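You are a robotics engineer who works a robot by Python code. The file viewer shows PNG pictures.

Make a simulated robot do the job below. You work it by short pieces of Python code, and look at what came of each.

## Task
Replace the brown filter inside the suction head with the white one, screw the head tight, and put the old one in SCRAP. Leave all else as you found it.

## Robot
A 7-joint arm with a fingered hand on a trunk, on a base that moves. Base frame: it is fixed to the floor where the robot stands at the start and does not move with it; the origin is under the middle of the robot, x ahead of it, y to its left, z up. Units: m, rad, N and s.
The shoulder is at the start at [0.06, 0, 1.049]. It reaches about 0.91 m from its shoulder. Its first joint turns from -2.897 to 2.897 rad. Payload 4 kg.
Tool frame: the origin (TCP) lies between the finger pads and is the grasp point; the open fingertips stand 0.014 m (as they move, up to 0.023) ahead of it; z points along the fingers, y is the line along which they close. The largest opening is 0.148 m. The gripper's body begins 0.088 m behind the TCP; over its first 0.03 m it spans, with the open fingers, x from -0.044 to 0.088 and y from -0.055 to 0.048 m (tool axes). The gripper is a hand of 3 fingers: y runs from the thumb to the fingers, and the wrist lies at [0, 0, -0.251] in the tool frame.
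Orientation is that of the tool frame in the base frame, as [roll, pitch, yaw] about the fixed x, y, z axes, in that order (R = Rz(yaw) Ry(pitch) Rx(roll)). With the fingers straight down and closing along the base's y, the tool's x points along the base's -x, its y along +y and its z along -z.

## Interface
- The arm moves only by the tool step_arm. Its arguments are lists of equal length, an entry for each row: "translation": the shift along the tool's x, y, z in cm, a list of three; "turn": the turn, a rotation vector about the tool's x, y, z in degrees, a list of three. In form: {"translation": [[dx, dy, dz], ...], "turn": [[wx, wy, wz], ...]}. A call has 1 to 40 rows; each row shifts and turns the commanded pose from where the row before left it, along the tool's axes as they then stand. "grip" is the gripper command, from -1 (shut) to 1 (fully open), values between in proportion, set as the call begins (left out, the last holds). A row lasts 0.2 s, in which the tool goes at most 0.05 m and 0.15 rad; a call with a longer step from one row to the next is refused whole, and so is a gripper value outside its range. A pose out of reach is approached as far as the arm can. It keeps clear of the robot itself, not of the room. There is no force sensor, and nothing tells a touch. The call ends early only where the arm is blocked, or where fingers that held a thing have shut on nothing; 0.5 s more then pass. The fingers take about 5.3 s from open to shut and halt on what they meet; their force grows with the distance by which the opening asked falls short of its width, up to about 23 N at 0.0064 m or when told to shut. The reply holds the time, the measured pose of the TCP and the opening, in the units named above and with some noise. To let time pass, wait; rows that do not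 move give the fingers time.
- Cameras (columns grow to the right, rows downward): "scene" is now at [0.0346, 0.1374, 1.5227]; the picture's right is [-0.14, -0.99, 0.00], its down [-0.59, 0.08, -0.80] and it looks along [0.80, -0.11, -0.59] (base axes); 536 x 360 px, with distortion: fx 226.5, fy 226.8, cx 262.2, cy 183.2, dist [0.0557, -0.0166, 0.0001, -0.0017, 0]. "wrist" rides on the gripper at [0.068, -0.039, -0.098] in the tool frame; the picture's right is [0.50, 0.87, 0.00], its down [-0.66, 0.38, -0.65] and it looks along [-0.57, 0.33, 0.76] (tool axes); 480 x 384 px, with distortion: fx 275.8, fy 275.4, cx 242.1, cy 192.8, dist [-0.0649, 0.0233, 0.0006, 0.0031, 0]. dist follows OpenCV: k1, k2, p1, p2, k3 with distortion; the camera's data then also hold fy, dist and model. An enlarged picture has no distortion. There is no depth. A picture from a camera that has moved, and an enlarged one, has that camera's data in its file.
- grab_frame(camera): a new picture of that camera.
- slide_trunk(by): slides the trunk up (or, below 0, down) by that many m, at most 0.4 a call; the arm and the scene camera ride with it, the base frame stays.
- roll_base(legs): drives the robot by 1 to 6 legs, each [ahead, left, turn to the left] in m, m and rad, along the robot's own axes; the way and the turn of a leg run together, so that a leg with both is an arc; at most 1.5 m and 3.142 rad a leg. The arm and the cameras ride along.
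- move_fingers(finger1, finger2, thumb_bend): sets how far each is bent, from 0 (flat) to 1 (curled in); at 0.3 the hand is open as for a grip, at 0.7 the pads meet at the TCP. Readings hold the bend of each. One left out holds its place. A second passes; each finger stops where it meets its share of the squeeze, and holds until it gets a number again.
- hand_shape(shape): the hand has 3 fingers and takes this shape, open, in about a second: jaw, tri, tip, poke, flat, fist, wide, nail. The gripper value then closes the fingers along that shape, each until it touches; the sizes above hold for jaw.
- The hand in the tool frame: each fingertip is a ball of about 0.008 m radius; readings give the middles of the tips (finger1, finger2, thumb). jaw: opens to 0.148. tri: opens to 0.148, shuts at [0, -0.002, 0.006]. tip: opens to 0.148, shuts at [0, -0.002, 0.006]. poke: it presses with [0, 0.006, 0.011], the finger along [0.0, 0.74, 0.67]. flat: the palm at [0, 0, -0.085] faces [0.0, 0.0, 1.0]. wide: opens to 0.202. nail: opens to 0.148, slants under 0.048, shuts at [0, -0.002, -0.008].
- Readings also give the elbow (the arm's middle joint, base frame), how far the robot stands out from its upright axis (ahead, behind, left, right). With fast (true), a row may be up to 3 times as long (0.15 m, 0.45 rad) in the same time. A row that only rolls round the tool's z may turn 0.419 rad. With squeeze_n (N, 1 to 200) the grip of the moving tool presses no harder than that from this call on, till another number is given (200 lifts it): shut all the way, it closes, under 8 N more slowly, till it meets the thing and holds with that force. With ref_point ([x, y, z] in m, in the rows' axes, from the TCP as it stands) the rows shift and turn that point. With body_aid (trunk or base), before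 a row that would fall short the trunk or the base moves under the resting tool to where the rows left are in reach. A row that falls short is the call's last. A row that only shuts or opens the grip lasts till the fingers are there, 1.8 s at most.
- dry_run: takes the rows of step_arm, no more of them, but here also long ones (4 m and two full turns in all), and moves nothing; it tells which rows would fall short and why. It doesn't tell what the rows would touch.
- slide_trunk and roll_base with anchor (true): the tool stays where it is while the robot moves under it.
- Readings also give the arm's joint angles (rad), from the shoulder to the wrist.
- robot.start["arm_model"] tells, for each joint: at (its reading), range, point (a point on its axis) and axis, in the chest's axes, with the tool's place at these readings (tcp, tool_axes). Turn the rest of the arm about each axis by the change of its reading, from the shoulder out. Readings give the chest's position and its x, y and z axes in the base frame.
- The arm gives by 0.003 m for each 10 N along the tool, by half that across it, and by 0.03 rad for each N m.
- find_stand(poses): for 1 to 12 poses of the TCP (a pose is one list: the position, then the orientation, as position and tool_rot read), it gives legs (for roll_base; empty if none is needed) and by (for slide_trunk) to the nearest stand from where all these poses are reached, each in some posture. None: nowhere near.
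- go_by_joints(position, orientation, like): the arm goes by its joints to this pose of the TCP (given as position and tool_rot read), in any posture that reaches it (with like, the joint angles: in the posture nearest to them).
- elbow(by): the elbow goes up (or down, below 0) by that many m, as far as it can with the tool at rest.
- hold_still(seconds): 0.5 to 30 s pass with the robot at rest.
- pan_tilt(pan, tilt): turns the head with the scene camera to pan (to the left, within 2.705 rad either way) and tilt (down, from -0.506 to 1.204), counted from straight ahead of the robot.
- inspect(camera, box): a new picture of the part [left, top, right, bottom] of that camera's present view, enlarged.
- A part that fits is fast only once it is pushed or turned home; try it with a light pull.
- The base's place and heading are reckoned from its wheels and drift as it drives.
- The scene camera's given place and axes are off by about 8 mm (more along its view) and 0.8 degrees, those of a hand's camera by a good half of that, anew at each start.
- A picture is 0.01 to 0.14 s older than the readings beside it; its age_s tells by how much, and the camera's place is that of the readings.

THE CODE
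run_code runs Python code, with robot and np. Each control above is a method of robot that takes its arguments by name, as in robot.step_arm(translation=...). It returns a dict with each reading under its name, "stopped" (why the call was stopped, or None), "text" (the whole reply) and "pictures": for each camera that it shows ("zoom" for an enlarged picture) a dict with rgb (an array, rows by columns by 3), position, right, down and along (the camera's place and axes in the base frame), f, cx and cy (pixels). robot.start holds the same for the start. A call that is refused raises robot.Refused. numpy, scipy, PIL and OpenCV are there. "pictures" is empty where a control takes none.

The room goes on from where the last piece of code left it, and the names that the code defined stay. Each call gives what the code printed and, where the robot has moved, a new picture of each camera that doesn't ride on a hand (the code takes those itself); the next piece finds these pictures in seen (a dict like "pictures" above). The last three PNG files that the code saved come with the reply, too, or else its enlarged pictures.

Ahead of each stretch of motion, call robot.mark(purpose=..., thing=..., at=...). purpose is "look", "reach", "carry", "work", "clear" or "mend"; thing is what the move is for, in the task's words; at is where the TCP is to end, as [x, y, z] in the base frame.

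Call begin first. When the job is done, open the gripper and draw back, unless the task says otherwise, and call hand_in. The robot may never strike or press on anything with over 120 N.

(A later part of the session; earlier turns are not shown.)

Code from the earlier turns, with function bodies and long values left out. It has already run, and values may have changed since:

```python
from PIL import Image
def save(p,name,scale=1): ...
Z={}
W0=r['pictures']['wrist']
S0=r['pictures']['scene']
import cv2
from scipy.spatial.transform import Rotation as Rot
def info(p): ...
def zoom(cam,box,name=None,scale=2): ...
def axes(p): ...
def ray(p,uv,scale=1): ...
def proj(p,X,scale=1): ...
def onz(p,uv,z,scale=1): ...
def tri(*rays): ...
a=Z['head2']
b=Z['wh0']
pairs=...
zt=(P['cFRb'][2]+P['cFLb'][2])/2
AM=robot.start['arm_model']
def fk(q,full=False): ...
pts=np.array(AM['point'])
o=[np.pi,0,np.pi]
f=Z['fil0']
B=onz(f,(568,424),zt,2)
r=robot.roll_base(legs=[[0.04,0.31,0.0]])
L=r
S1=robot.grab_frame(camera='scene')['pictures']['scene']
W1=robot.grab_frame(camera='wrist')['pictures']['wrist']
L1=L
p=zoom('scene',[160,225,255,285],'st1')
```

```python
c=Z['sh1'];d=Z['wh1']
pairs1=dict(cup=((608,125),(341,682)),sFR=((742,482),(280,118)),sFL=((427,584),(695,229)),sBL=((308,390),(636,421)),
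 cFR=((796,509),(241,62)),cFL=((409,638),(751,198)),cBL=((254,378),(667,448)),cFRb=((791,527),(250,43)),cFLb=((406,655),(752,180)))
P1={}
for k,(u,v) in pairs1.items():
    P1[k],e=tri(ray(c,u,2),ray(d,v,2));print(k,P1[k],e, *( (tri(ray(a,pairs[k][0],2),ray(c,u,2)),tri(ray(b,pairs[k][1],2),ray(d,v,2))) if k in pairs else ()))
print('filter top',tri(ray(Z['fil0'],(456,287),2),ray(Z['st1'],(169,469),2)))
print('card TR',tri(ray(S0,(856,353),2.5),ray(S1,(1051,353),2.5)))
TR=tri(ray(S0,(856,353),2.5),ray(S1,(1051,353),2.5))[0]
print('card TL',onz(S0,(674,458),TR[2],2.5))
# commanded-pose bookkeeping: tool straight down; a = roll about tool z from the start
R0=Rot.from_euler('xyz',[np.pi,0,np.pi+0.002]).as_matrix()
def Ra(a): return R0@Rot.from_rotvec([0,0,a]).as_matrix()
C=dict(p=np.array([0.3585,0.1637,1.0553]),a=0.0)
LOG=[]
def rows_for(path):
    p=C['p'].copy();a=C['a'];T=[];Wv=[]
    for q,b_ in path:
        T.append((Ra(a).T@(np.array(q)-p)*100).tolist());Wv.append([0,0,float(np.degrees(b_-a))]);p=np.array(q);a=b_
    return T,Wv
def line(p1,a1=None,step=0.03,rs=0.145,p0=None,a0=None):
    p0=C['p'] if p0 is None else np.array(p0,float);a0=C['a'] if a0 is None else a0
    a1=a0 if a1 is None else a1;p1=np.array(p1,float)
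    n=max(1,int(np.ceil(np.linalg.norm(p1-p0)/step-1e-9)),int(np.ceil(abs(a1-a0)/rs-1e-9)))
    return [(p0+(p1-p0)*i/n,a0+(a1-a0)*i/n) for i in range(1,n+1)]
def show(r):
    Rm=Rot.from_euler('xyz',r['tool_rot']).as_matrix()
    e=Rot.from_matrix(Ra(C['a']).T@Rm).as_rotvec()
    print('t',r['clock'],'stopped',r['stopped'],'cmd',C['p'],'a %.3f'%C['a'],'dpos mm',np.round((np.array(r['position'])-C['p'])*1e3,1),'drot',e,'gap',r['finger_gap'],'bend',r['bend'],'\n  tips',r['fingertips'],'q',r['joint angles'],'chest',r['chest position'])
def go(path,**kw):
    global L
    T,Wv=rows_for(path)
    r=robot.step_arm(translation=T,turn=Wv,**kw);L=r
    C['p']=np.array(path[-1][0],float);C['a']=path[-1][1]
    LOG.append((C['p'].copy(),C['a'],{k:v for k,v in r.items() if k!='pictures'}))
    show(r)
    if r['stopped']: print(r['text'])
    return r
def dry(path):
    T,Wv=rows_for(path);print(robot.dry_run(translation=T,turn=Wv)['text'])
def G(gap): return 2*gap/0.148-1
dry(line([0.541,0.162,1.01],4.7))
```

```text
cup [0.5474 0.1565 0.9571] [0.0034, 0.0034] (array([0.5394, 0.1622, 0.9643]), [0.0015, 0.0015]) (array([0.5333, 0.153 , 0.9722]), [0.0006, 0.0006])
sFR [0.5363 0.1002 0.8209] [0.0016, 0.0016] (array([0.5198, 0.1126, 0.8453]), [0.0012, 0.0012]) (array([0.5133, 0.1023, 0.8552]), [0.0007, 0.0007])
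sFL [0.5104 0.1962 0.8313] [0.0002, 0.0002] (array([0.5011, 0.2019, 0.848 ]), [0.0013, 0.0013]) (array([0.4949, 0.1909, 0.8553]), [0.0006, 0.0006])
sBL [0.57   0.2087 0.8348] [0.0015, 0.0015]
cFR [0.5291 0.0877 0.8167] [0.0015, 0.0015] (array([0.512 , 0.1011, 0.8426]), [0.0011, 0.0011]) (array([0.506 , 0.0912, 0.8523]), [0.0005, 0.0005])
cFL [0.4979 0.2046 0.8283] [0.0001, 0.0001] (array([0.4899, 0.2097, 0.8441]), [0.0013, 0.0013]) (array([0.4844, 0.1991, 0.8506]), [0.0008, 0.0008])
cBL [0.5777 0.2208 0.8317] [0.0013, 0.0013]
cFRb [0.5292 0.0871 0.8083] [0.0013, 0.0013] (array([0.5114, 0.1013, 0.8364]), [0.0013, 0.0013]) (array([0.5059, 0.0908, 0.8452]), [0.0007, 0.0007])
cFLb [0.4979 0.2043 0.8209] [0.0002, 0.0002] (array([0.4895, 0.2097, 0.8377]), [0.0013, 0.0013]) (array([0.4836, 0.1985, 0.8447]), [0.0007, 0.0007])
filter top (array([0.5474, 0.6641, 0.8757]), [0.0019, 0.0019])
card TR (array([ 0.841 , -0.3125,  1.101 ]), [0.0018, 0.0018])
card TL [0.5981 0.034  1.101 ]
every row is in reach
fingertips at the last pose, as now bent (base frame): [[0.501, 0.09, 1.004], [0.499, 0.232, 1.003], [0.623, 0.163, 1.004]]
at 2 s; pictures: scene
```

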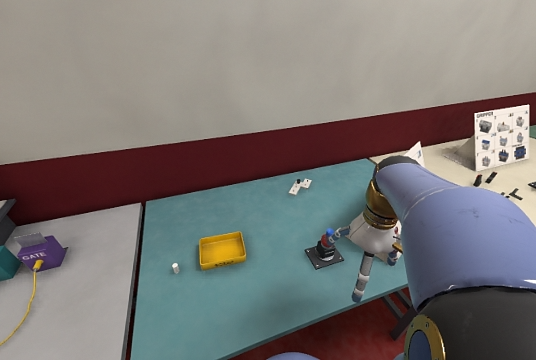

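```python
robot.mark(purpose='reach',thing='red nut of the suction head',at=[0.535,0.155,0.93])
go(line([0.535,0.155,1.015],4.7),grip=G(0.075))
V={}
def wpic(name,box=None,scale=2):
    p=robot.grab_frame(camera='wrist')['pictures']['wrist'] if box is None else robot.inspect(camera='wrist',box=[int(round(x)) for x in box])['pictures']['zoom']
    p=dict(p);p['cp']=C['p'].copy();p['ca']=C['a'];p['L']={k:v for k,v in L.items() if k not in('pictures','text')}
    V[name]=p;save(p,name+'.png',scale);return p
p=wpic('w2');print(p['position'],p['right'],p['down'],p['along'])
p=wpic('w2z',[140,0,340,160])
```

```text
t 9.4 stopped None cmd [0.535 0.155 1.015] a 4.700 dpos mm [-0.5  0.   2.4] drot [-0.0006 -0.002  -0.0014] gap 0.0747 bend [0.5, 0.5, 0.5] 
  tips [[0.0389, 0.0222, 0.0055], [-0.039, 0.0219, 0.0068], [-0.0002, -0.0447, 0.0062]] q [0.072, 0.361, -0.356, 1.611, 0.134, 1.196, 2.672] chest [0.0405, 0.3111, 1.0488]
[0.576  0.0872 1.1123] [-0.8573 -0.5147  0.0007] [-0.3886  0.6481  0.6548] [-0.3375  0.5612 -0.7558]
at 9 s; pictures: scene, w2.png, w2z.png
```

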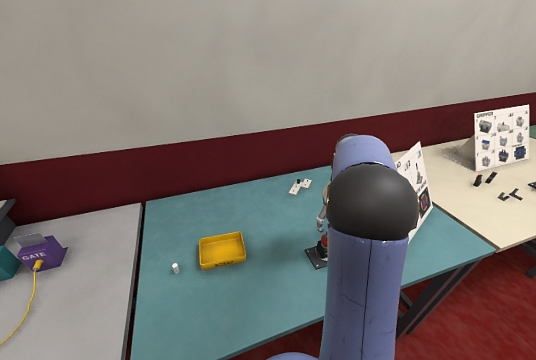

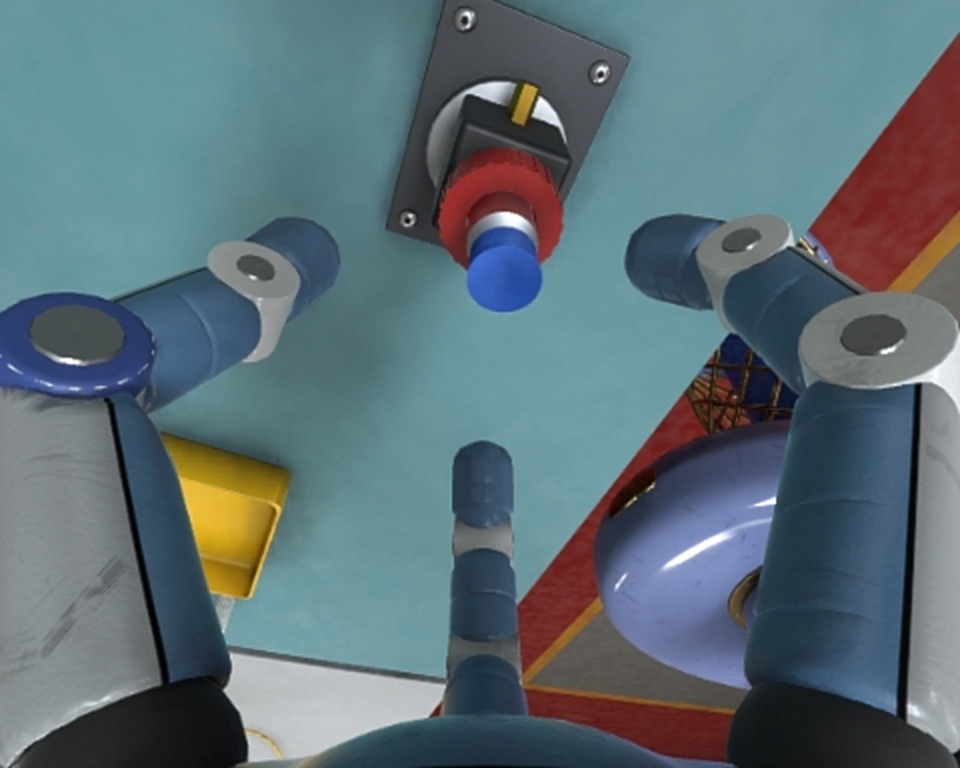

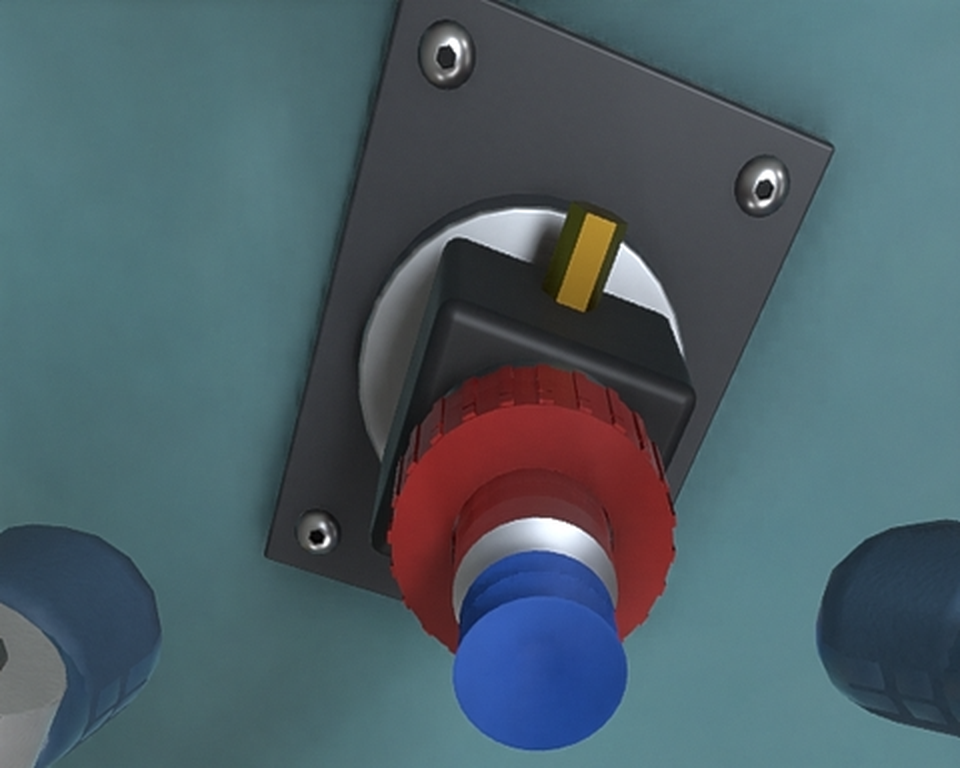

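```python
p=wpic('w2t',[110,95,370,275],2.5)
print(info(V['w2z'])['f'],V['w2z']['cx'],V['w2z']['cy'])
# nominal camera mount in tool frame
Rs=[];ts=[]
for p_,L_ in ((W0,robot.start),(W1,L1),(V['w2'],L)):
    Rt=Rot.from_euler('xyz',L_['tool_rot']).as_matrix()
    Rs.append(Rt.T@axes(p_));ts.append(Rt.T@(p_['position']-np.array(L_['position'])))
    print(ts[-1],Rs[-1].T.ravel())
e=V['w2z']
for k,uv in dict(cup=(540,673),sFR=(765,190),sBL=(316,537),cFR=(833,149),cBL=(264,556)).items():
    print(k,tri(ray(d,pairs1[k][1],2),ray(e,uv,2)))
```

```text
631.7 246.9 459.3
[ 0.0649 -0.0391 -0.0977] [ 0.4975  0.8675  0.0008 -0.6554  0.3765 -0.6547 -0.5683  0.3252  0.7559]
[ 0.0683 -0.039  -0.0974] [ 0.5004  0.8658  0.002  -0.6543  0.3797 -0.654  -0.5669  0.326   0.7565]
[ 0.0683 -0.0404 -0.0951] [ 0.5011  0.8654 -0.0012 -0.6555  0.3787 -0.6533 -0.5649  0.3282  0.7571]
cup (array([0.5301, 0.1526, 0.9738]), [0.0001, 0.0001])
sFR (array([0.5096, 0.1035, 0.8593]), [0.0008, 0.0008])
sBL (array([0.5498, 0.2024, 0.8601]), [0.0005, 0.0005])
cFR (array([0.5026, 0.0926, 0.8564]), [0.0009, 0.0009])
cBL (array([0.5571, 0.2137, 0.8567]), [0.0004, 0.0004])
at 9 s; pictures: w2t.png
```

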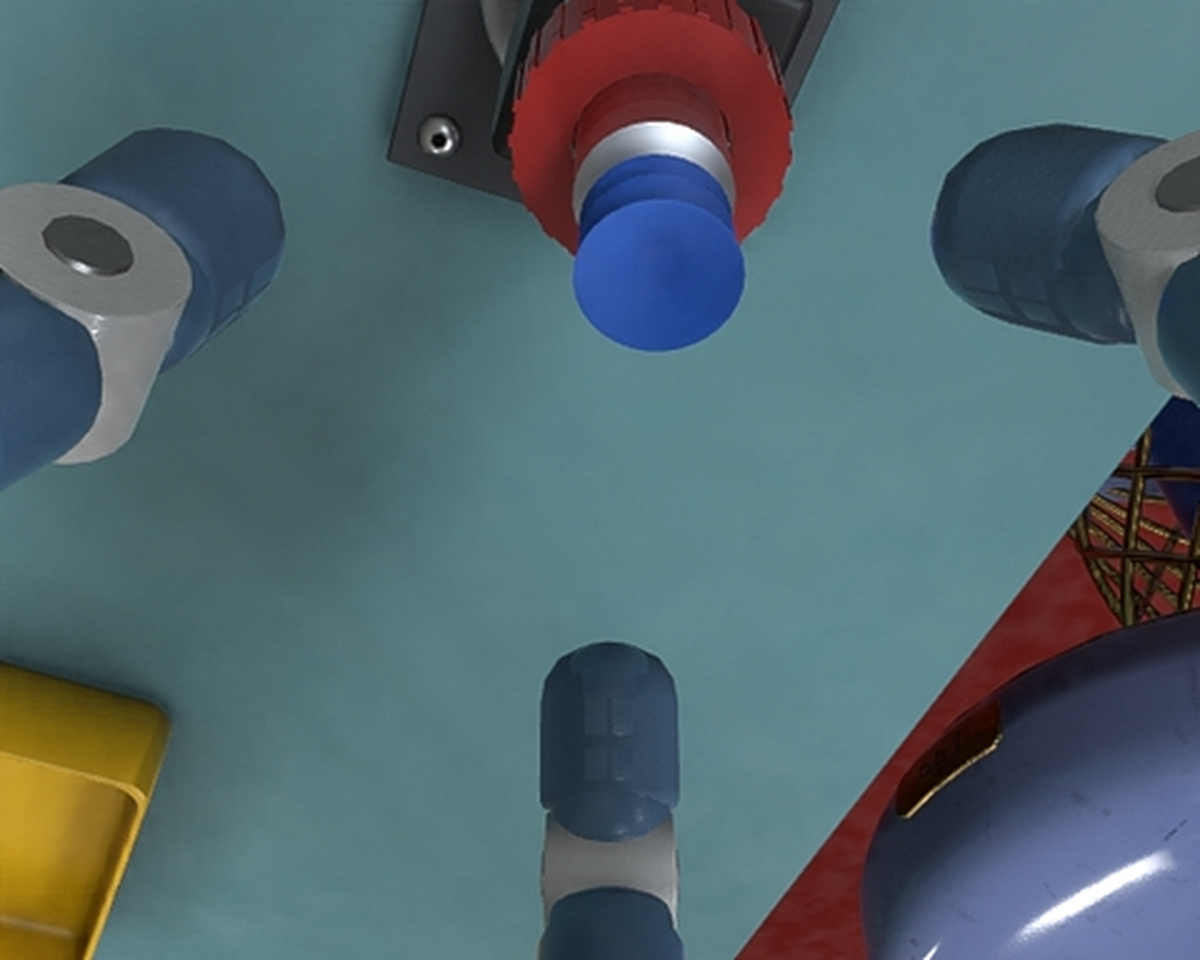

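```python
from scipy.optimize import least_squares
from PIL import ImageDraw
RC=Rot.from_matrix(np.array(Rs)).mean().as_matrix();TC=np.array([0.0682,-0.0394,-0.0977])
def toolpose(p):
    Rt=axes(p)@RC.T;return p['position']-Rt@TC,Rt
def corr(p,m,dp=np.zeros(6)):
    t,Rt=toolpose(p);q=dict(p)
    Rt=Rot.from_rotvec(dp[3:]).as_matrix()@Rt;t=t+dp[:3]
    A=Rt@RC@Rot.from_rotvec(m[3:]).as_matrix()
    q['position']=t+Rt@(TC+RC@m[:3]);q['right'],q['down'],q['along']=A.T
    return q
def circ(c,r,n=90): th=np.linspace(0,2*np.pi,n);return np.array(c)+r*np.c_[np.cos(th),np.sin(th),0*th]
def overlay(p,name,curves=(),points=(),scale=2.5):
    im=Image.fromarray(np.asarray(p['rgb']).astype(np.uint8));im=im.resize((int(im.width*scale),int(im.height*scale)),Image.LANCZOS);D=ImageDraw.Draw(im)
    cols=['yellow','lime','cyan','magenta','white','orange']
    for i,cv in enumerate(curves):
        for u,v in proj(p,cv,scale): D.ellipse([u-.8,v-.8,u+.8,v+.8],fill=cols[i%6])
    for X in points:
        u,v=proj(p,X,scale);D.line([u-6,v,u+6,v],fill='yellow');D.line([u,v-6,u,v+6],fill='yellow')
    im.save(name+'.png')
def sph(p,c,r):
    w=c-p['position'];dd=np.linalg.norm(w);w/=dd;u=np.cross(w,[0.3,0.2,1]);u/=np.linalg.norm(u);v=np.cross(w,u);th=np.linspace(0,2*np.pi,60)
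    return c-w*r*r/dd+r*np.sqrt(1-r*r/dd/dd)*(np.outer(np.cos(th),u)+np.outer(np.sin(th),v))
p=V['w2t'];t,Rt=toolpose(p);print(t)
overlay(p,'o1',[sph(p,t+Rt@np.array(f_),0.008) for f_ in L['fingertips']],[t+Rt@[0,0,z] for z in (0,0.006,0.04,0.08)])
H=np.array([0.530,0.153])
def fitcirc(views,c0,r0,fixxy=False):
    def res(x):
        out=[]
        for p,uvs,s in views:
            for uv in uvs:
                X=onz(p,uv,x[2],s);out.append((np.linalg.norm(X[:2]-(c0[:2] if fixxy else x[:2]))-x[3])*1e3)
        return np.r_[out,(x[:2]-c0[:2])*1e-1]
    s=least_squares(res,np.r_[c0,r0],x_scale=1e-3);return s.x,np.round(s.fun[:-2],2)
nt=[(b,[(434,522),(455,492),(530,467),(600,472),(636,499),(620,528),(460,553)],2),(d,[(279,500),(300,464),(370,445),(450,468),(503,525),(492,571),(450,593),(295,548)],2),(e,[(389,535),(420,456),(530,405),(630,448),(676,540),(650,612),(420,622)],2)]
print('nut top',fitcirc(nt,np.r_[H,0.93],0.021))
nb=[(b,[(430,436),(460,411),(520,397),(580,404),(605,420)],2),(d,[(325,407),(360,388),(410,386),(470,408),(510,450)],2),(e,[(440,397),(480,373),(530,365),(590,378),(630,405)],2)]
print('nut bottom',fitcirc(nb,np.r_[H,0.92],0.021,True))
st=[(b,[(502,592),(515,573),(555,562),(595,566),(611,579),(595,597),(520,608)],2),(d,[(307,580),(325,552),(365,545),(410,559),(436,595)],2),(e,[(453,592),(475,541),(535,517),(595,542),(618,592)],2)]
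print('stem top',fitcirc(st,np.r_[H,0.95],0.011))
ct=[(b,[(531,696),(550,675),(590,667),(625,671),(641,685),(620,706),(575,715)],2),(d,[(276,672),(290,649),(330,641),(380,655),(406,690),(385,717),(345,722),(300,707)],2),(e,[(453,672),(480,617),(540,596),(600,618),(627,672),(600,729),(540,750),(480,729)],2)]
print('cup top',fitcirc(ct,np.r_[H,0.97],0.011))
```

```text
[0.5353 0.1547 1.0147]
nut top (array([0.5312, 0.1521, 0.9353, 0.021 ]), array([ 2.59,  2.25,  0.2 , -1.42, -1.12, -1.33,  2.05, -0.55, -0.21, -0.01, -0.  ,  0.95,  0.86, -0.08, -0.58, -0.69, -1.8 , -2.39, -1.95,  0.93,  1.72,
        0.55]))
nut bottom (array([0.53  , 0.153 , 0.9183, 0.0201]), array([ 2.97,  2.16, -0.66, -2.76, -2.75,  0.5 ,  0.43, -0.01, -0.52, -0.42,  0.42,  0.2 , -0.13,  0.02,  0.54]))
stem top (array([0.5312, 0.1519, 0.9514, 0.0111]), array([ 1.57,  1.31, -0.39, -1.49, -0.98, -0.99,  1.52, -0.43, -0.14,  0.44,  1.14,  1.49, -0.31, -1.36, -1.67, -0.73,  1.03]))
cup top (array([0.5307, 0.1523, 0.9737, 0.011 ]), array([ 1.9 ,  1.83,  0.01, -1.57, -1.92, -0.63,  1.01, -0.59, -0.13,  0.15,  0.59,  0.62,  0.35, -0.01, -0.45, -0.62, -1.05, -1.15, -0.76,  0.26,  1.05,
        0.91,  0.2 ]))
at 9 s; pictures: o1.png
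```

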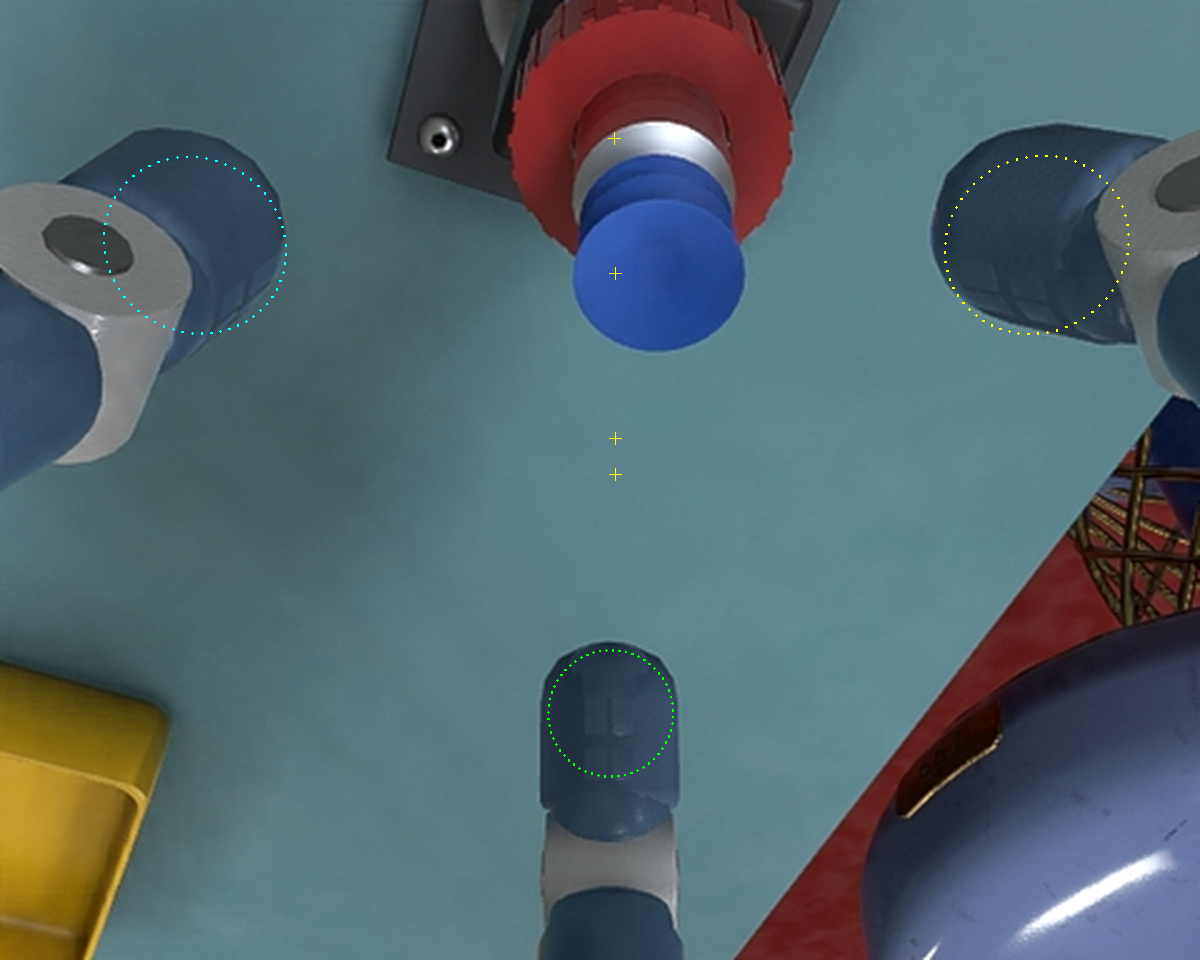

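```python
robot.mark(purpose='reach',thing='red nut of the suction head',at=[0.5303,0.1525,0.9325])
go(line([0.5303,0.1525,0.985],step=0.02)+line([0.5303,0.1525,0.9325],p0=[0.5303,0.1525,0.985],step=0.014),grip=G(0.058))
p=wpic('w3');p=wpic('w3z',[120,60,370,330],2.5);print(toolpose(p)[0])
overlay(p,'o1',[circ([0.5303,0.1525,0.9353],0.021),circ([0.5303,0.1525,0.9183],0.021),circ([0.5303,0.1525,0.9514],0.011),circ([0.5303,0.1525,0.9737],0.011)])
```

```text
t 11.0 stopped None cmd [0.5303 0.1525 0.9325] a 4.700 dpos mm [-1.4  0.6  1.1] drot [ 0.0016 -0.002  -0.0014] gap 0.0576 bend [0.54, 0.54, 0.55] 
  tips [[0.0316, 0.0176, 0.0056], [-0.0313, 0.018, 0.006], [0.0012, -0.0356, 0.0059]] q [0.119, 0.443, -0.305, 1.759, 0.159, 0.965, 2.642] chest [0.0404, 0.311, 1.0491]
[0.5282 0.1518 0.9332]
at 11 s; pictures: scene, w3.png, w3z.png, o1.png
```

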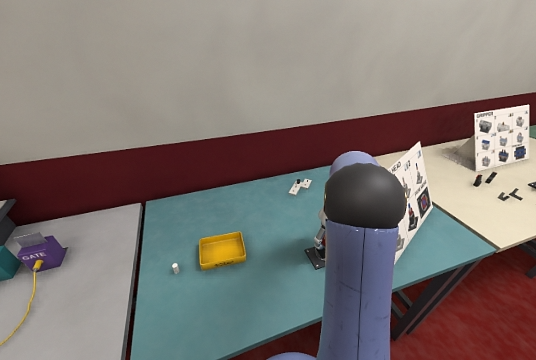

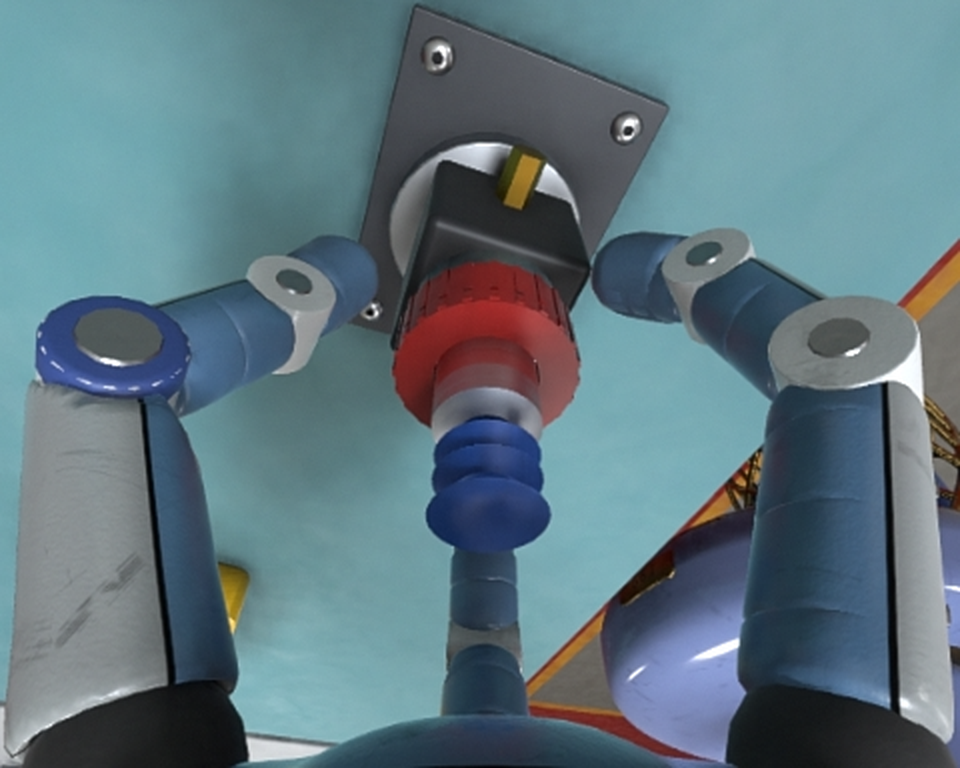

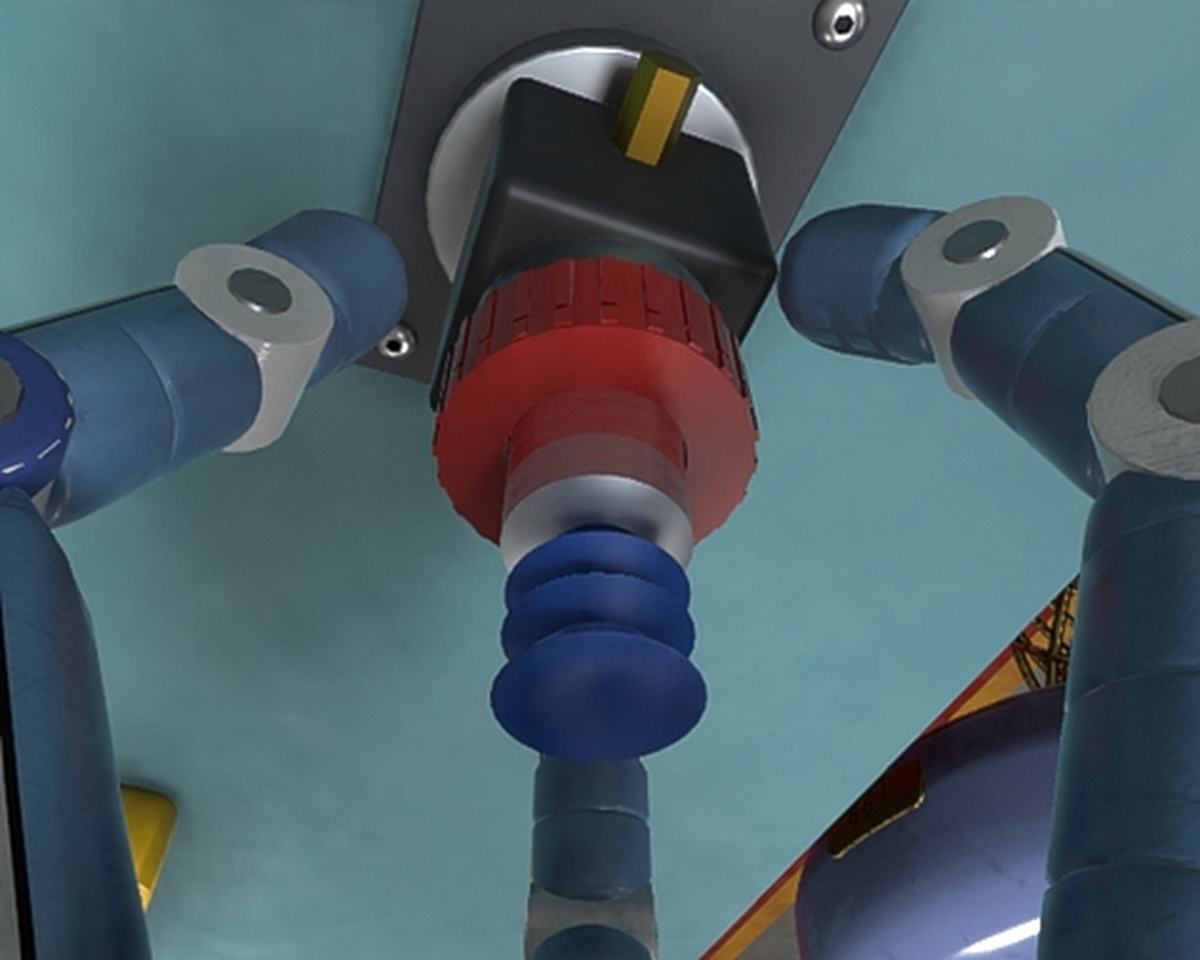

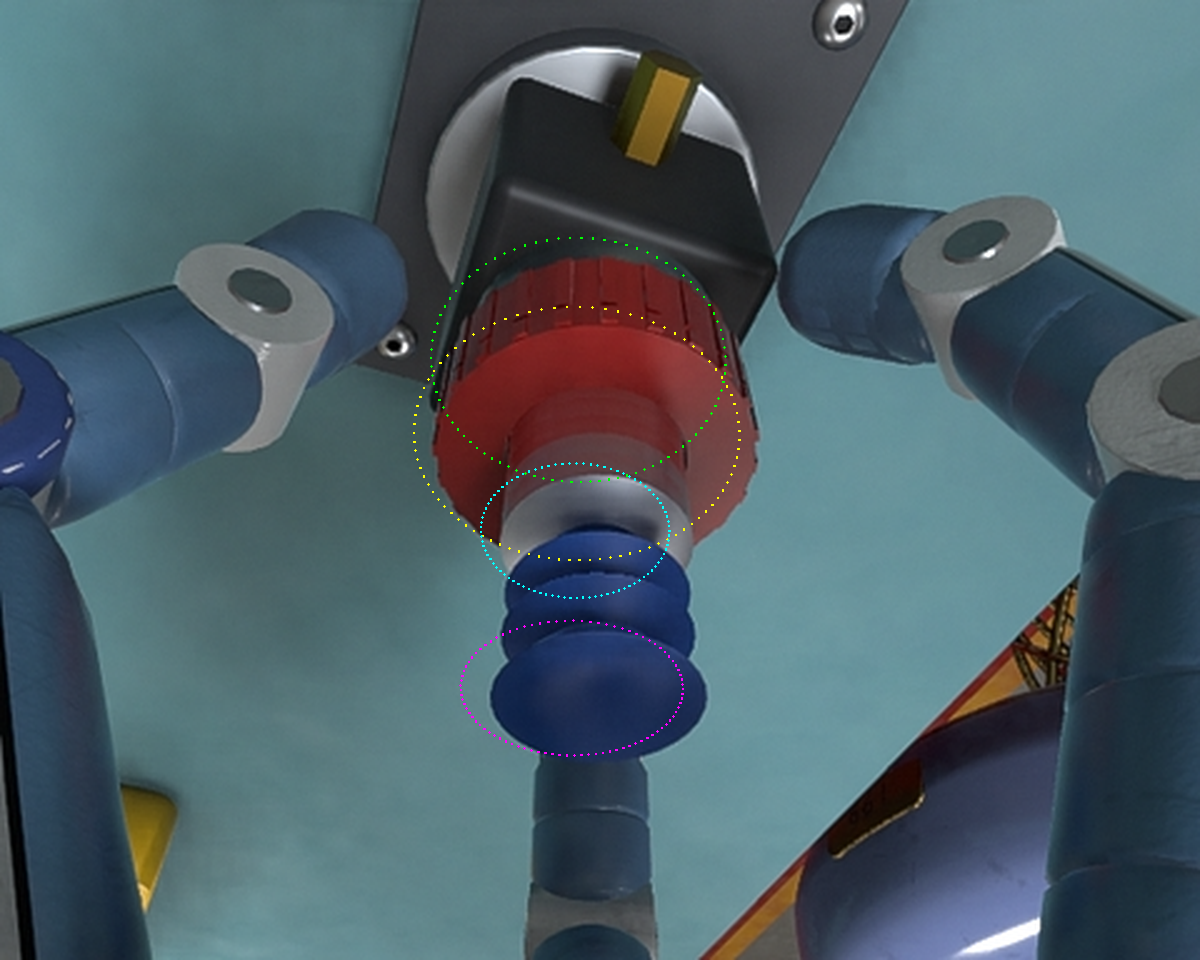

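```python
d['cp']=np.array([0.3585,0.1637,1.0553]);d['ca']=0.
b['cp']=np.array([0.3170,-0.1484,1.0553]);b['ca']=0.002
M=np.zeros(6)
def corr(p,m=None,dp=np.zeros(6)):
    m=M if m is None else m
    q=dict(p);Rt=Rot.from_rotvec(dp[3:]).as_matrix()@Ra(p['ca']);t=p['cp']+dp[:3]
    A=Rt@RC@Rot.from_rotvec(m[3:]).as_matrix()
    q['position']=t+Rt@(TC+RC@m[:3]);q['right'],q['down'],q['along']=A.T
    return q
def norm_uv(p,uvs,s):
    uv=(np.array(uvs,float).reshape(-1,2)+.5)/s-.5
    K=np.array([[p['f'],0,p['cx']],[0,p.get('fy',p['f']),p['cy']],[0,0,1]])
    x=cv2.undistortPoints(uv[:,None,:],K,np.array(p.get('dist',np.zeros(5)),float))[:,0]
    return np.c_[x,np.ones(len(x))]
p=wpic('w3p',[165,0,345,175],2.5)
for q_ in LOG: 
    pp,RR=fk(q_[2]['joint angles']);Rz=Rot.from_rotvec([0,0,0.002]).as_matrix()
    print(Rz@pp+q_[2]['chest position']-q_[0],Rot.from_matrix(Ra(q_[1]).T@Rz@RR).as_rotvec())
```

```text
[-0.001   0.0002  0.0005] [-0.0018 -0.0022 -0.001 ]
[-0.001  -0.0005  0.0002] [-0.0008 -0.002   0.    ]
at 11 s; pictures: w3p.png
```

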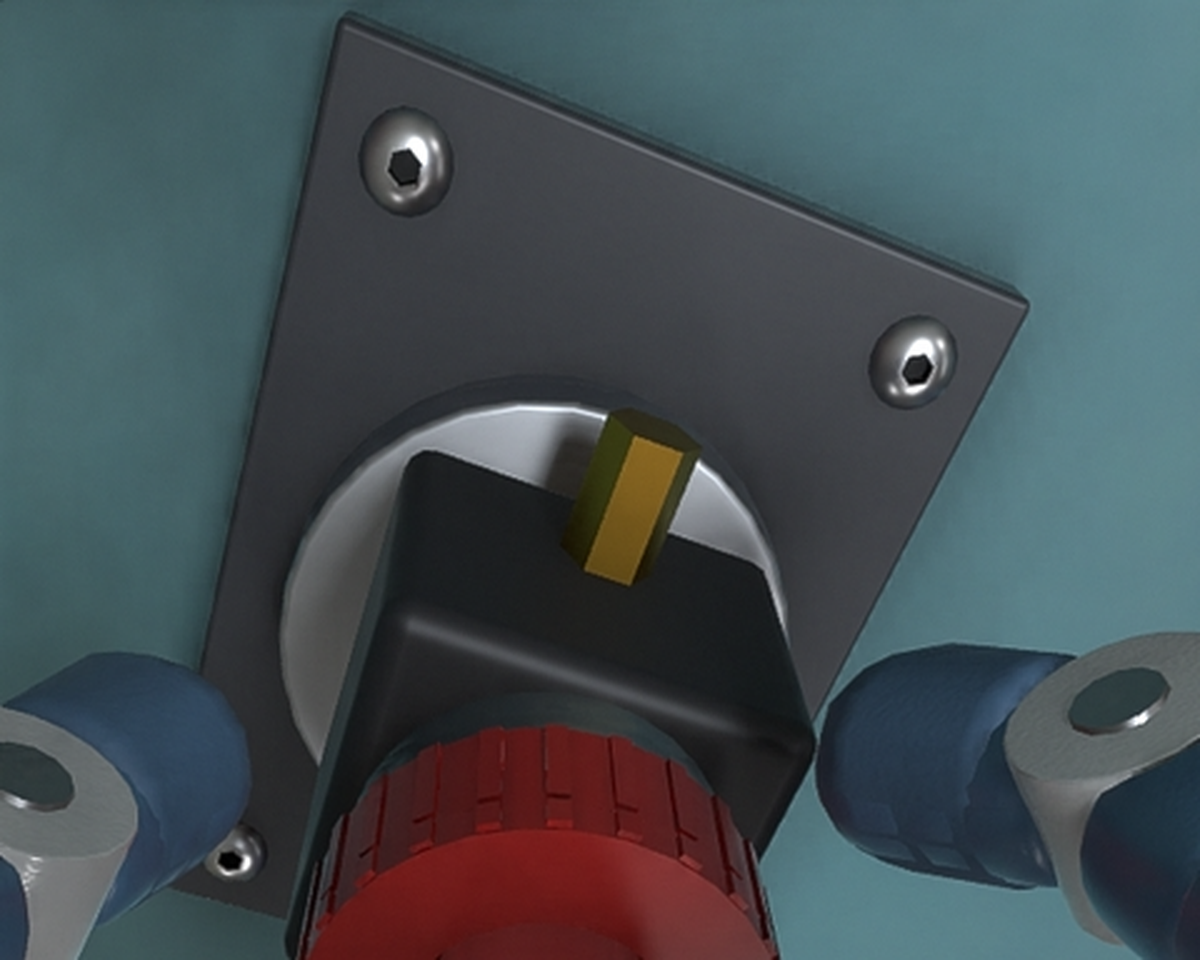

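```python
V['wh0']=b;V['wh1']=d
OBS=[]  # (viewgroup, picture, scale, feature, uv or list)
def add(g,pic,s,**kw):
    for k,v in kw.items(): OBS.append((g,V[pic],k,norm_uv(V[pic],v,s)))
add('v0','wh0',2,**{k:v[1] for k,v in pairs.items() if k!='cup'},nut=nt[0][1],nutb=nb[0][1],stem=st[0][1],cup=ct[0][1])
add('v1','wh1',2,**{k:v[1] for k,v in pairs1.items() if k!='cup'},sBR=(257,330),cBR=(217,342),nut=nt[1][1],nutb=nb[1][1],stem=st[1][1],cup=ct[1][1])
add('v2','w2z',2,sBR=(447,57),sFR=(765,190),sBL=(316,537),cFR=(833,149),cBL=(264,556),nut=nt[2][1],nutb=nb[2][1],stem=st[2][1],cup=ct[2][1])
add('v3','w3p',2.5,sBR=(404,167),sFR=(917,369),sBL=(230,860),cFR=(1029,305),cBR=(340,19))
add('v3','w3z',2.5,nut=[(433,450),(470,371),(540,331),(600,324),(665,336),(725,378),(759,450),(730,513),(465,515)],nutb=[(495,285),(540,263),(595,257),(650,266),(700,292)],stem=[(501,540),(530,494),(596,475),(660,493),(693,540)],cup=[(490,697),(520,648),(598,630),(675,648),(707,697),(675,743),(598,761),(520,741)])
SG=dict(FR=(-1,-1),FL=(-1,1),BR=(1,-1),BL=(1,1))
PAR=dict(hx=.530,hy=.1525,yaw=.2,zp=.8565,zt=.85,zs=.8595,ca=.04,cb=.055,sa=.03,sb=.045,nut_z=.935,nut_r=.021,nutb_z=.918,stem_z=.951,stem_r=.011,cup_z=.974,cup_r=.011)
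DP={}
def feat_res(q,k,n,P):
    A=np.array([q['right'],q['down'],q['along']]).T;o=q['position']
    if k[1:3] in SG and k[0] in 'sc':
        sx,sy=SG[k[1:3]];cs,sn=np.cos(P['yaw']),np.sin(P['yaw']);x=sx*P[k[0]+'a'];y=sy*P[k[0]+'b']
        X=np.array([P['hx']+cs*x-sn*y,P['hy']+sn*x+cs*y,P['zs'] if k[0]=='s' else (P['zt'] if k.endswith('b') else P['zp'])])
        c_=(X-o)@A;return (c_[:2]/c_[2]-n[0,:2])/(0.0007 if k[0]=='s' else 0.0012)
    z=P[k+'_z'];r=P.get(k+'_r',P['nut_r']);w=n@A.T;s=(z-o[2])/w[:,2];X=o+w*s[:,None]
    return (np.hypot(X[:,0]-P['hx'],X[:,1]-P['hy'])-r)/s/0.002
def bundle(verbose=True):
    global M
    gs=sorted({o[0] for o in OBS});ks=list(PAR)
    def res(x):
        P=dict(zip(ks,x));m=x[len(ks):len(ks)+6];dp=dict(zip(gs,x[len(ks)+6:].reshape(-1,6)))
        out=[m/np.array([.003,.003,.005,.008,.008,.008]),(x[:len(ks)]-x0[:len(ks)])/0.1]
        for g in gs: out.append(dp[g]/(np.array([.005,.005,.0005,.0015,.0015,.005]) if g=='v0' else np.array([.0005]*3+[.0015,.0015,.003])))
        for g,p,k,n in OBS: out.append(feat_res(corr(p,m,dp[g]),k,n,P))
        return np.concatenate(out)
    x0=np.r_[[PAR[k] for k in ks],M,np.concatenate([DP.get(g,np.zeros(6)) for g in gs])]
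    s=least_squares(res,x0,x_scale=1e-3,loss='soft_l1');sd=np.sqrt(np.diag(np.linalg.inv(s.jac.T@s.jac)))
    for i,k in enumerate(ks): PAR[k]=s.x[i]
    M=s.x[len(ks):len(ks)+6];DP.update(zip(gs,s.x[len(ks)+6:].reshape(-1,6)))
    if verbose:
        print(', '.join('%s %.4f(%.1f)'%(k,PAR[k],sd[i]*1e3) for i,k in enumerate(ks)));print('M',M,sd[len(ks):len(ks)+6],'rms',np.sqrt(np.mean(s.fun**2)))
        for g in gs: print(g,np.round(DP[g]*1e3,1))
bundle()
```

```text
hx 0.5291(0.9), hy 0.1523(0.9), yaw 0.2006(7.2), zp 0.8523(4.1), zt 0.8454(4.1), zs 0.8556(4.0), ca 0.0397(0.3), cb 0.0548(0.3), sa 0.0301(0.2), sb 0.0452(0.3), nut_z 0.9340(4.0), nut_r 0.0212(0.2), nutb_z 0.9173(4.0), stem_z 0.9502(4.0), stem_r 0.0115(0.1), cup_z 0.9722(4.0), cup_r 0.0111(0.1)
M [ 0.0004 -0.0007 -0.0017  0.0044  0.0027  0.003 ] [0.0015 0.0026 0.0034 0.0016 0.0046 0.0054] rms 0.5176745626313884
v0 [ 1.5  1.5 -0.1 -0.3 -0.6 -0.5]
v1 [-0.  -0.  -0.1  0.2  0.3 -0.3]
v2 [ 0.   0.2  0.3 -0.5 -0.4  1.4]
v3 [ 0.  -0.2 -0.1  0.1  0.7 -0.9]
at 11 s; pictures: none, as the robot has not moved
```

```python
def tipc(r=None):
    T=np.array((r or L)['fingertips']);u=np.array([[.866,.5],[-.866,.5],[0,-1.]]);rr=(T[:,:2]*u).sum(1)
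    c_=(2/3)*(u*rr[:,None]).sum(0);print('tip radii mm',np.round(rr*1e3,1),'mean %.1f'%(rr.mean()*1e3),'centre tool mm',np.round(c_*1e3,1),'base',np.round(Ra(C['a'])[:2,:2]@c_*1e3,1),'z',T[:,2]);return c_
robot.mark(purpose='reach',thing='red nut of the suction head',at=[0.5294,0.1523,0.932])
P_=[0.5294,0.1523,0.932]
go([(P_,4.7)]*4,grip=-1);tipc()
p=wpic('w4z',[120,60,370,330],2.5)
```

```text
t 12.3 stopped None cmd [0.5294 0.1523 0.932 ] a 4.700 dpos mm [-1.7  0.   1.4] drot [ 0.0016 -0.001  -0.0014] gap 0.0358 bend [0.6, 0.6, 0.6] 
  tips [[0.0229, 0.013, 0.0057], [-0.0226, 0.0142, 0.0064], [-0.0003, -0.0264, 0.0063]] q [0.117, 0.44, -0.305, 1.765, 0.159, 0.962, 2.642] chest [0.0405, 0.3111, 1.0491]
tip radii mm [26.3 26.7 26.4] mean 26.5 centre tool mm [-0.2  0.1] base [-0.1  0.2] z [0.0057 0.0064 0.0063]
at 12 s; pictures: scene, w4z.png
```

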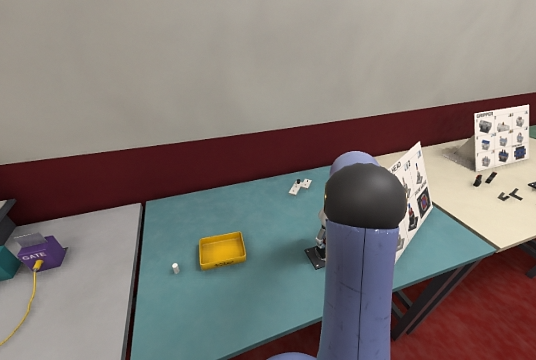

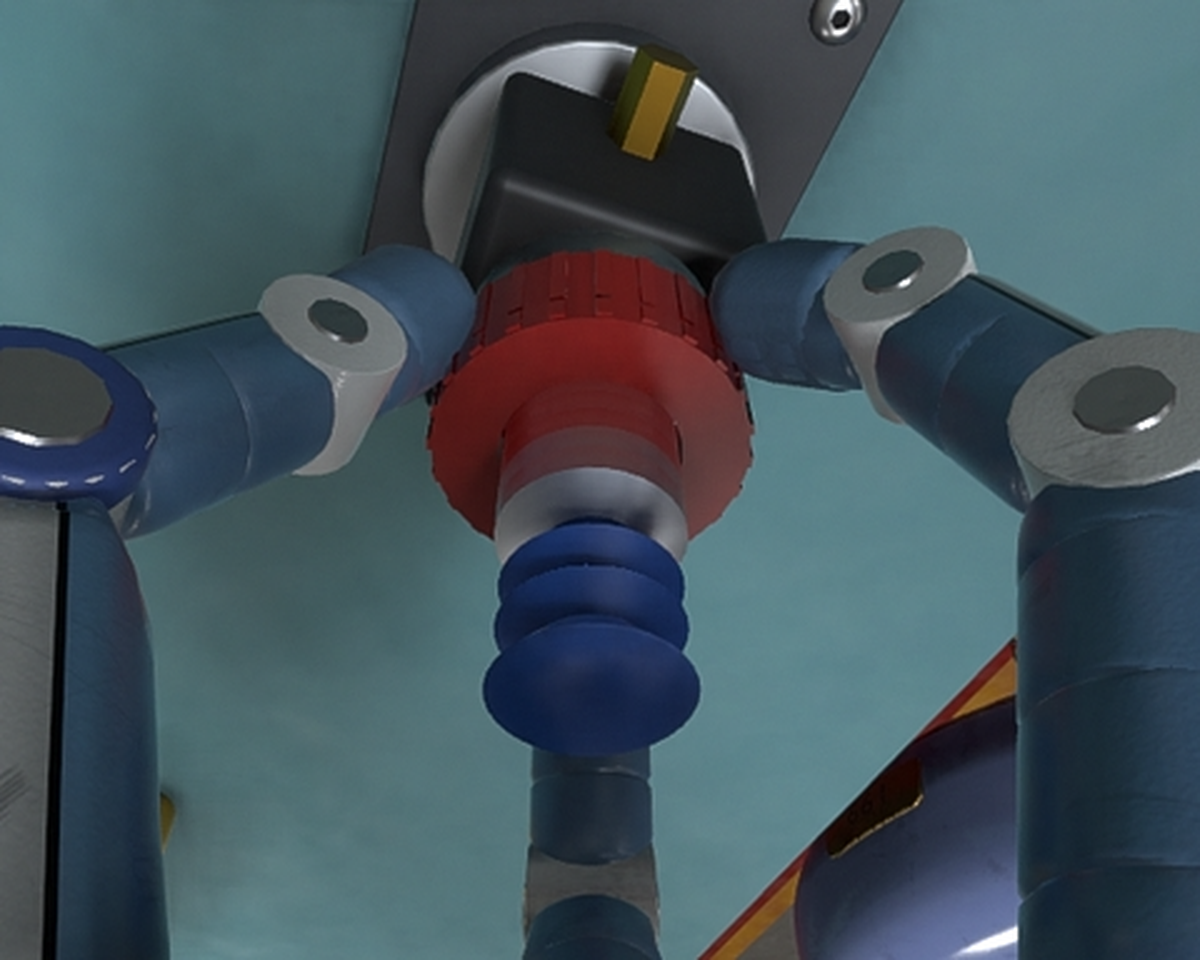

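```python
NB=[182,115,302,215]
p=wpic('n0',NB,2)
robot.mark(purpose='work',thing='unscrew the red nut of the suction head',at=[0.5294,0.1523,0.934])
go(line([0.5294,0.1523,0.9325],3.0));tipc()
p=wpic('n1',NB,2);p=wpic('w5z',[120,0,370,290],2.5)
```

```text
t 15.2 stopped None cmd [0.5294 0.1523 0.9325] a 3.000 dpos mm [-0.1  0.4 -0.2] drot [ 0.0026 -0.     -0.0054] gap 0.0355 bend [0.61, 0.61, 0.61] 
  tips [[0.0215, 0.0127, 0.0053], [-0.0217, 0.0127, 0.0048], [0.0002, -0.0246, 0.0053]] q [0.367, 0.426, 0.012, 1.763, -0.005, 0.953, 1.073] chest [0.0405, 0.3114, 1.0492]
tip radii mm [25.  25.1 24.6] mean 24.9 centre tool mm [-0.1  0.3] base [-0.1 -0.3] z [0.0053 0.0048 0.0053]
at 15 s; pictures: scene, n0.png, n1.png, w5z.png
```

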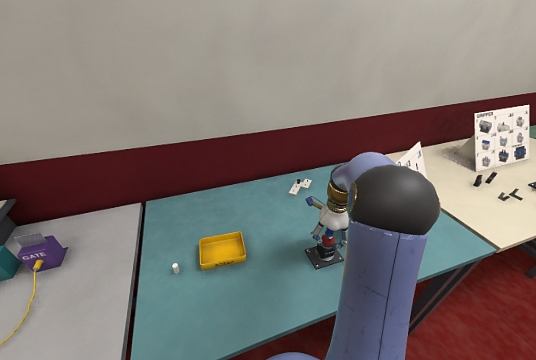

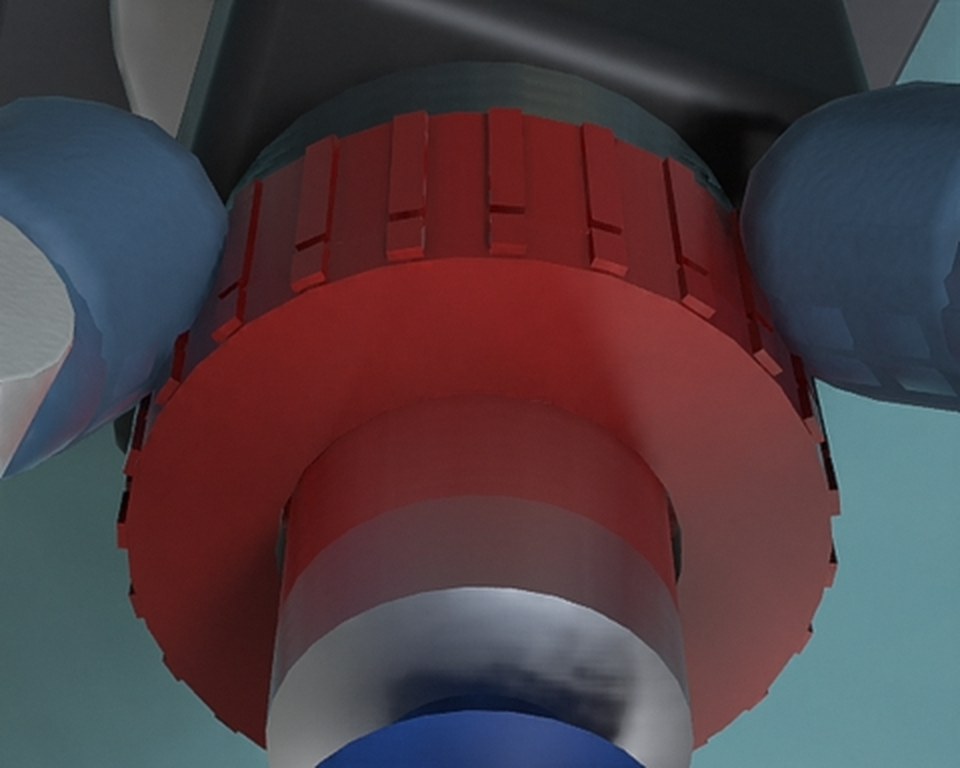

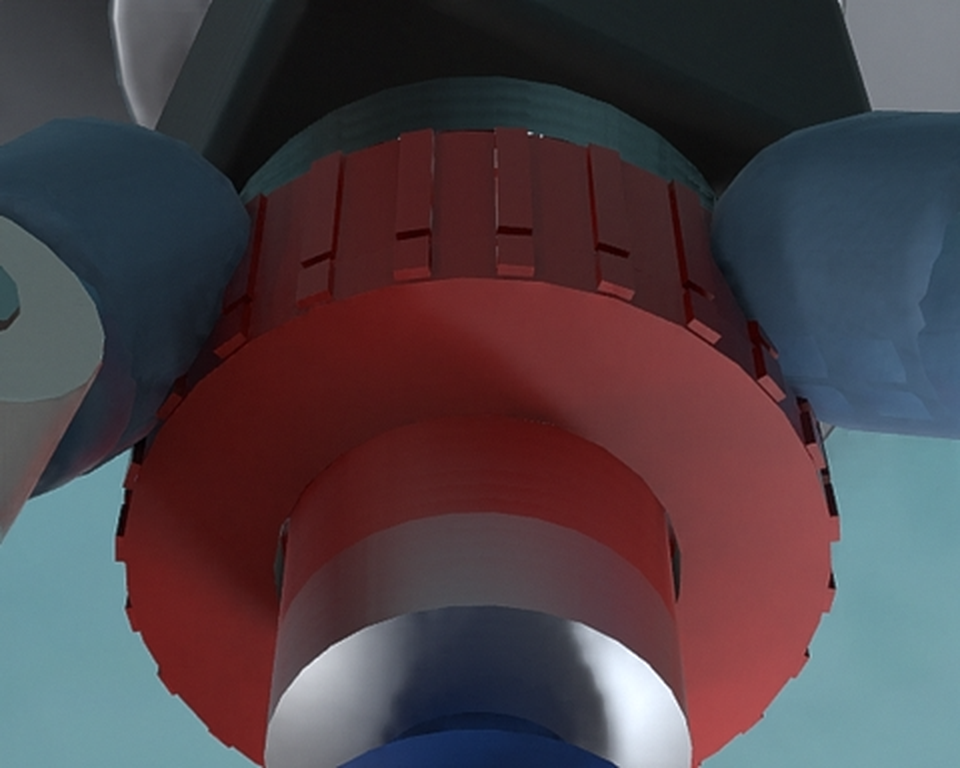

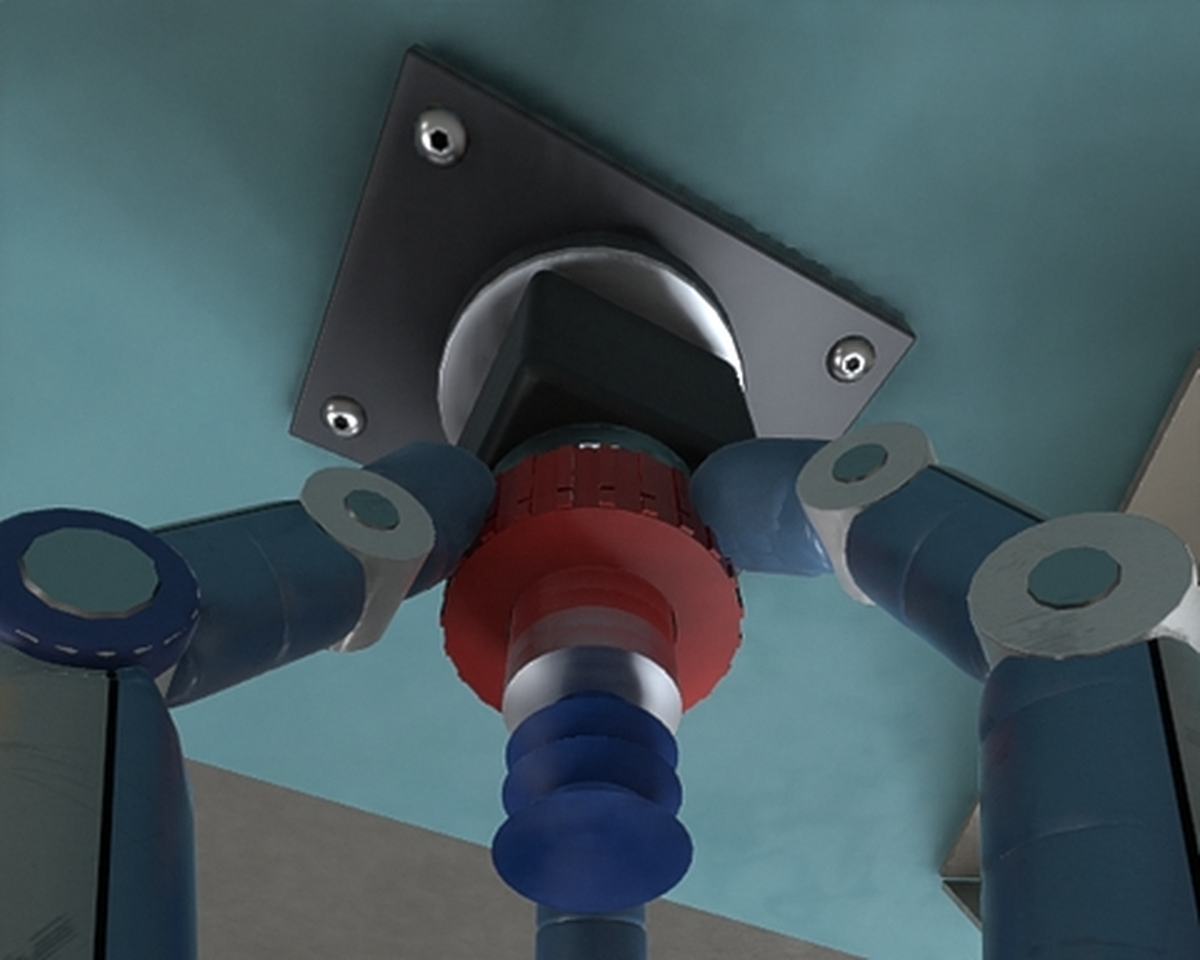

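```python
add('v5','w5z',2.5,sBL=(439,140),sBR=(853,365),sFL=(340,422),cBL=(409,50),cBR=(916,337),cFL=(288,432),stem=[(503,705),(530,663),(592,646),(655,663),(683,705)],cup=[(492,849),(520,804),(592,787),(665,804),(693,849),(665,891),(592,909),(520,891)])
SB=[303,215,348,272]
zoom('scene',SB,'s5',2)
go(line([0.5294,0.1523,0.9333],1.1));tipc()
p=wpic('n2',NB,2);p=wpic('w6z',[120,0,370,290],2.5)
zoom('scene',SB,'s6',2);
```

```text
t 18.3 stopped None cmd [0.5294 0.1523 0.9333] a 1.100 dpos mm [-1.2  0.8  0. ] drot [ 0.0046  0.001  -0.0024] gap 0.0357 bend [0.61, 0.61, 0.61] 
  tips [[0.0215, 0.0127, 0.0053], [-0.0216, 0.0127, 0.0046], [0.0002, -0.0246, 0.0053]] q [0.67, 0.45, 0.401, 1.765, -0.209, 0.972, -0.66] chest [0.0403, 0.3112, 1.0487]
tip radii mm [25.  25.1 24.6] mean 24.9 centre tool mm [-0.   0.3] base [0.3 0.1] z [0.0053 0.0046 0.0053]
at 18 s; pictures: scene, n2.png, w6z.png, s6.png
```

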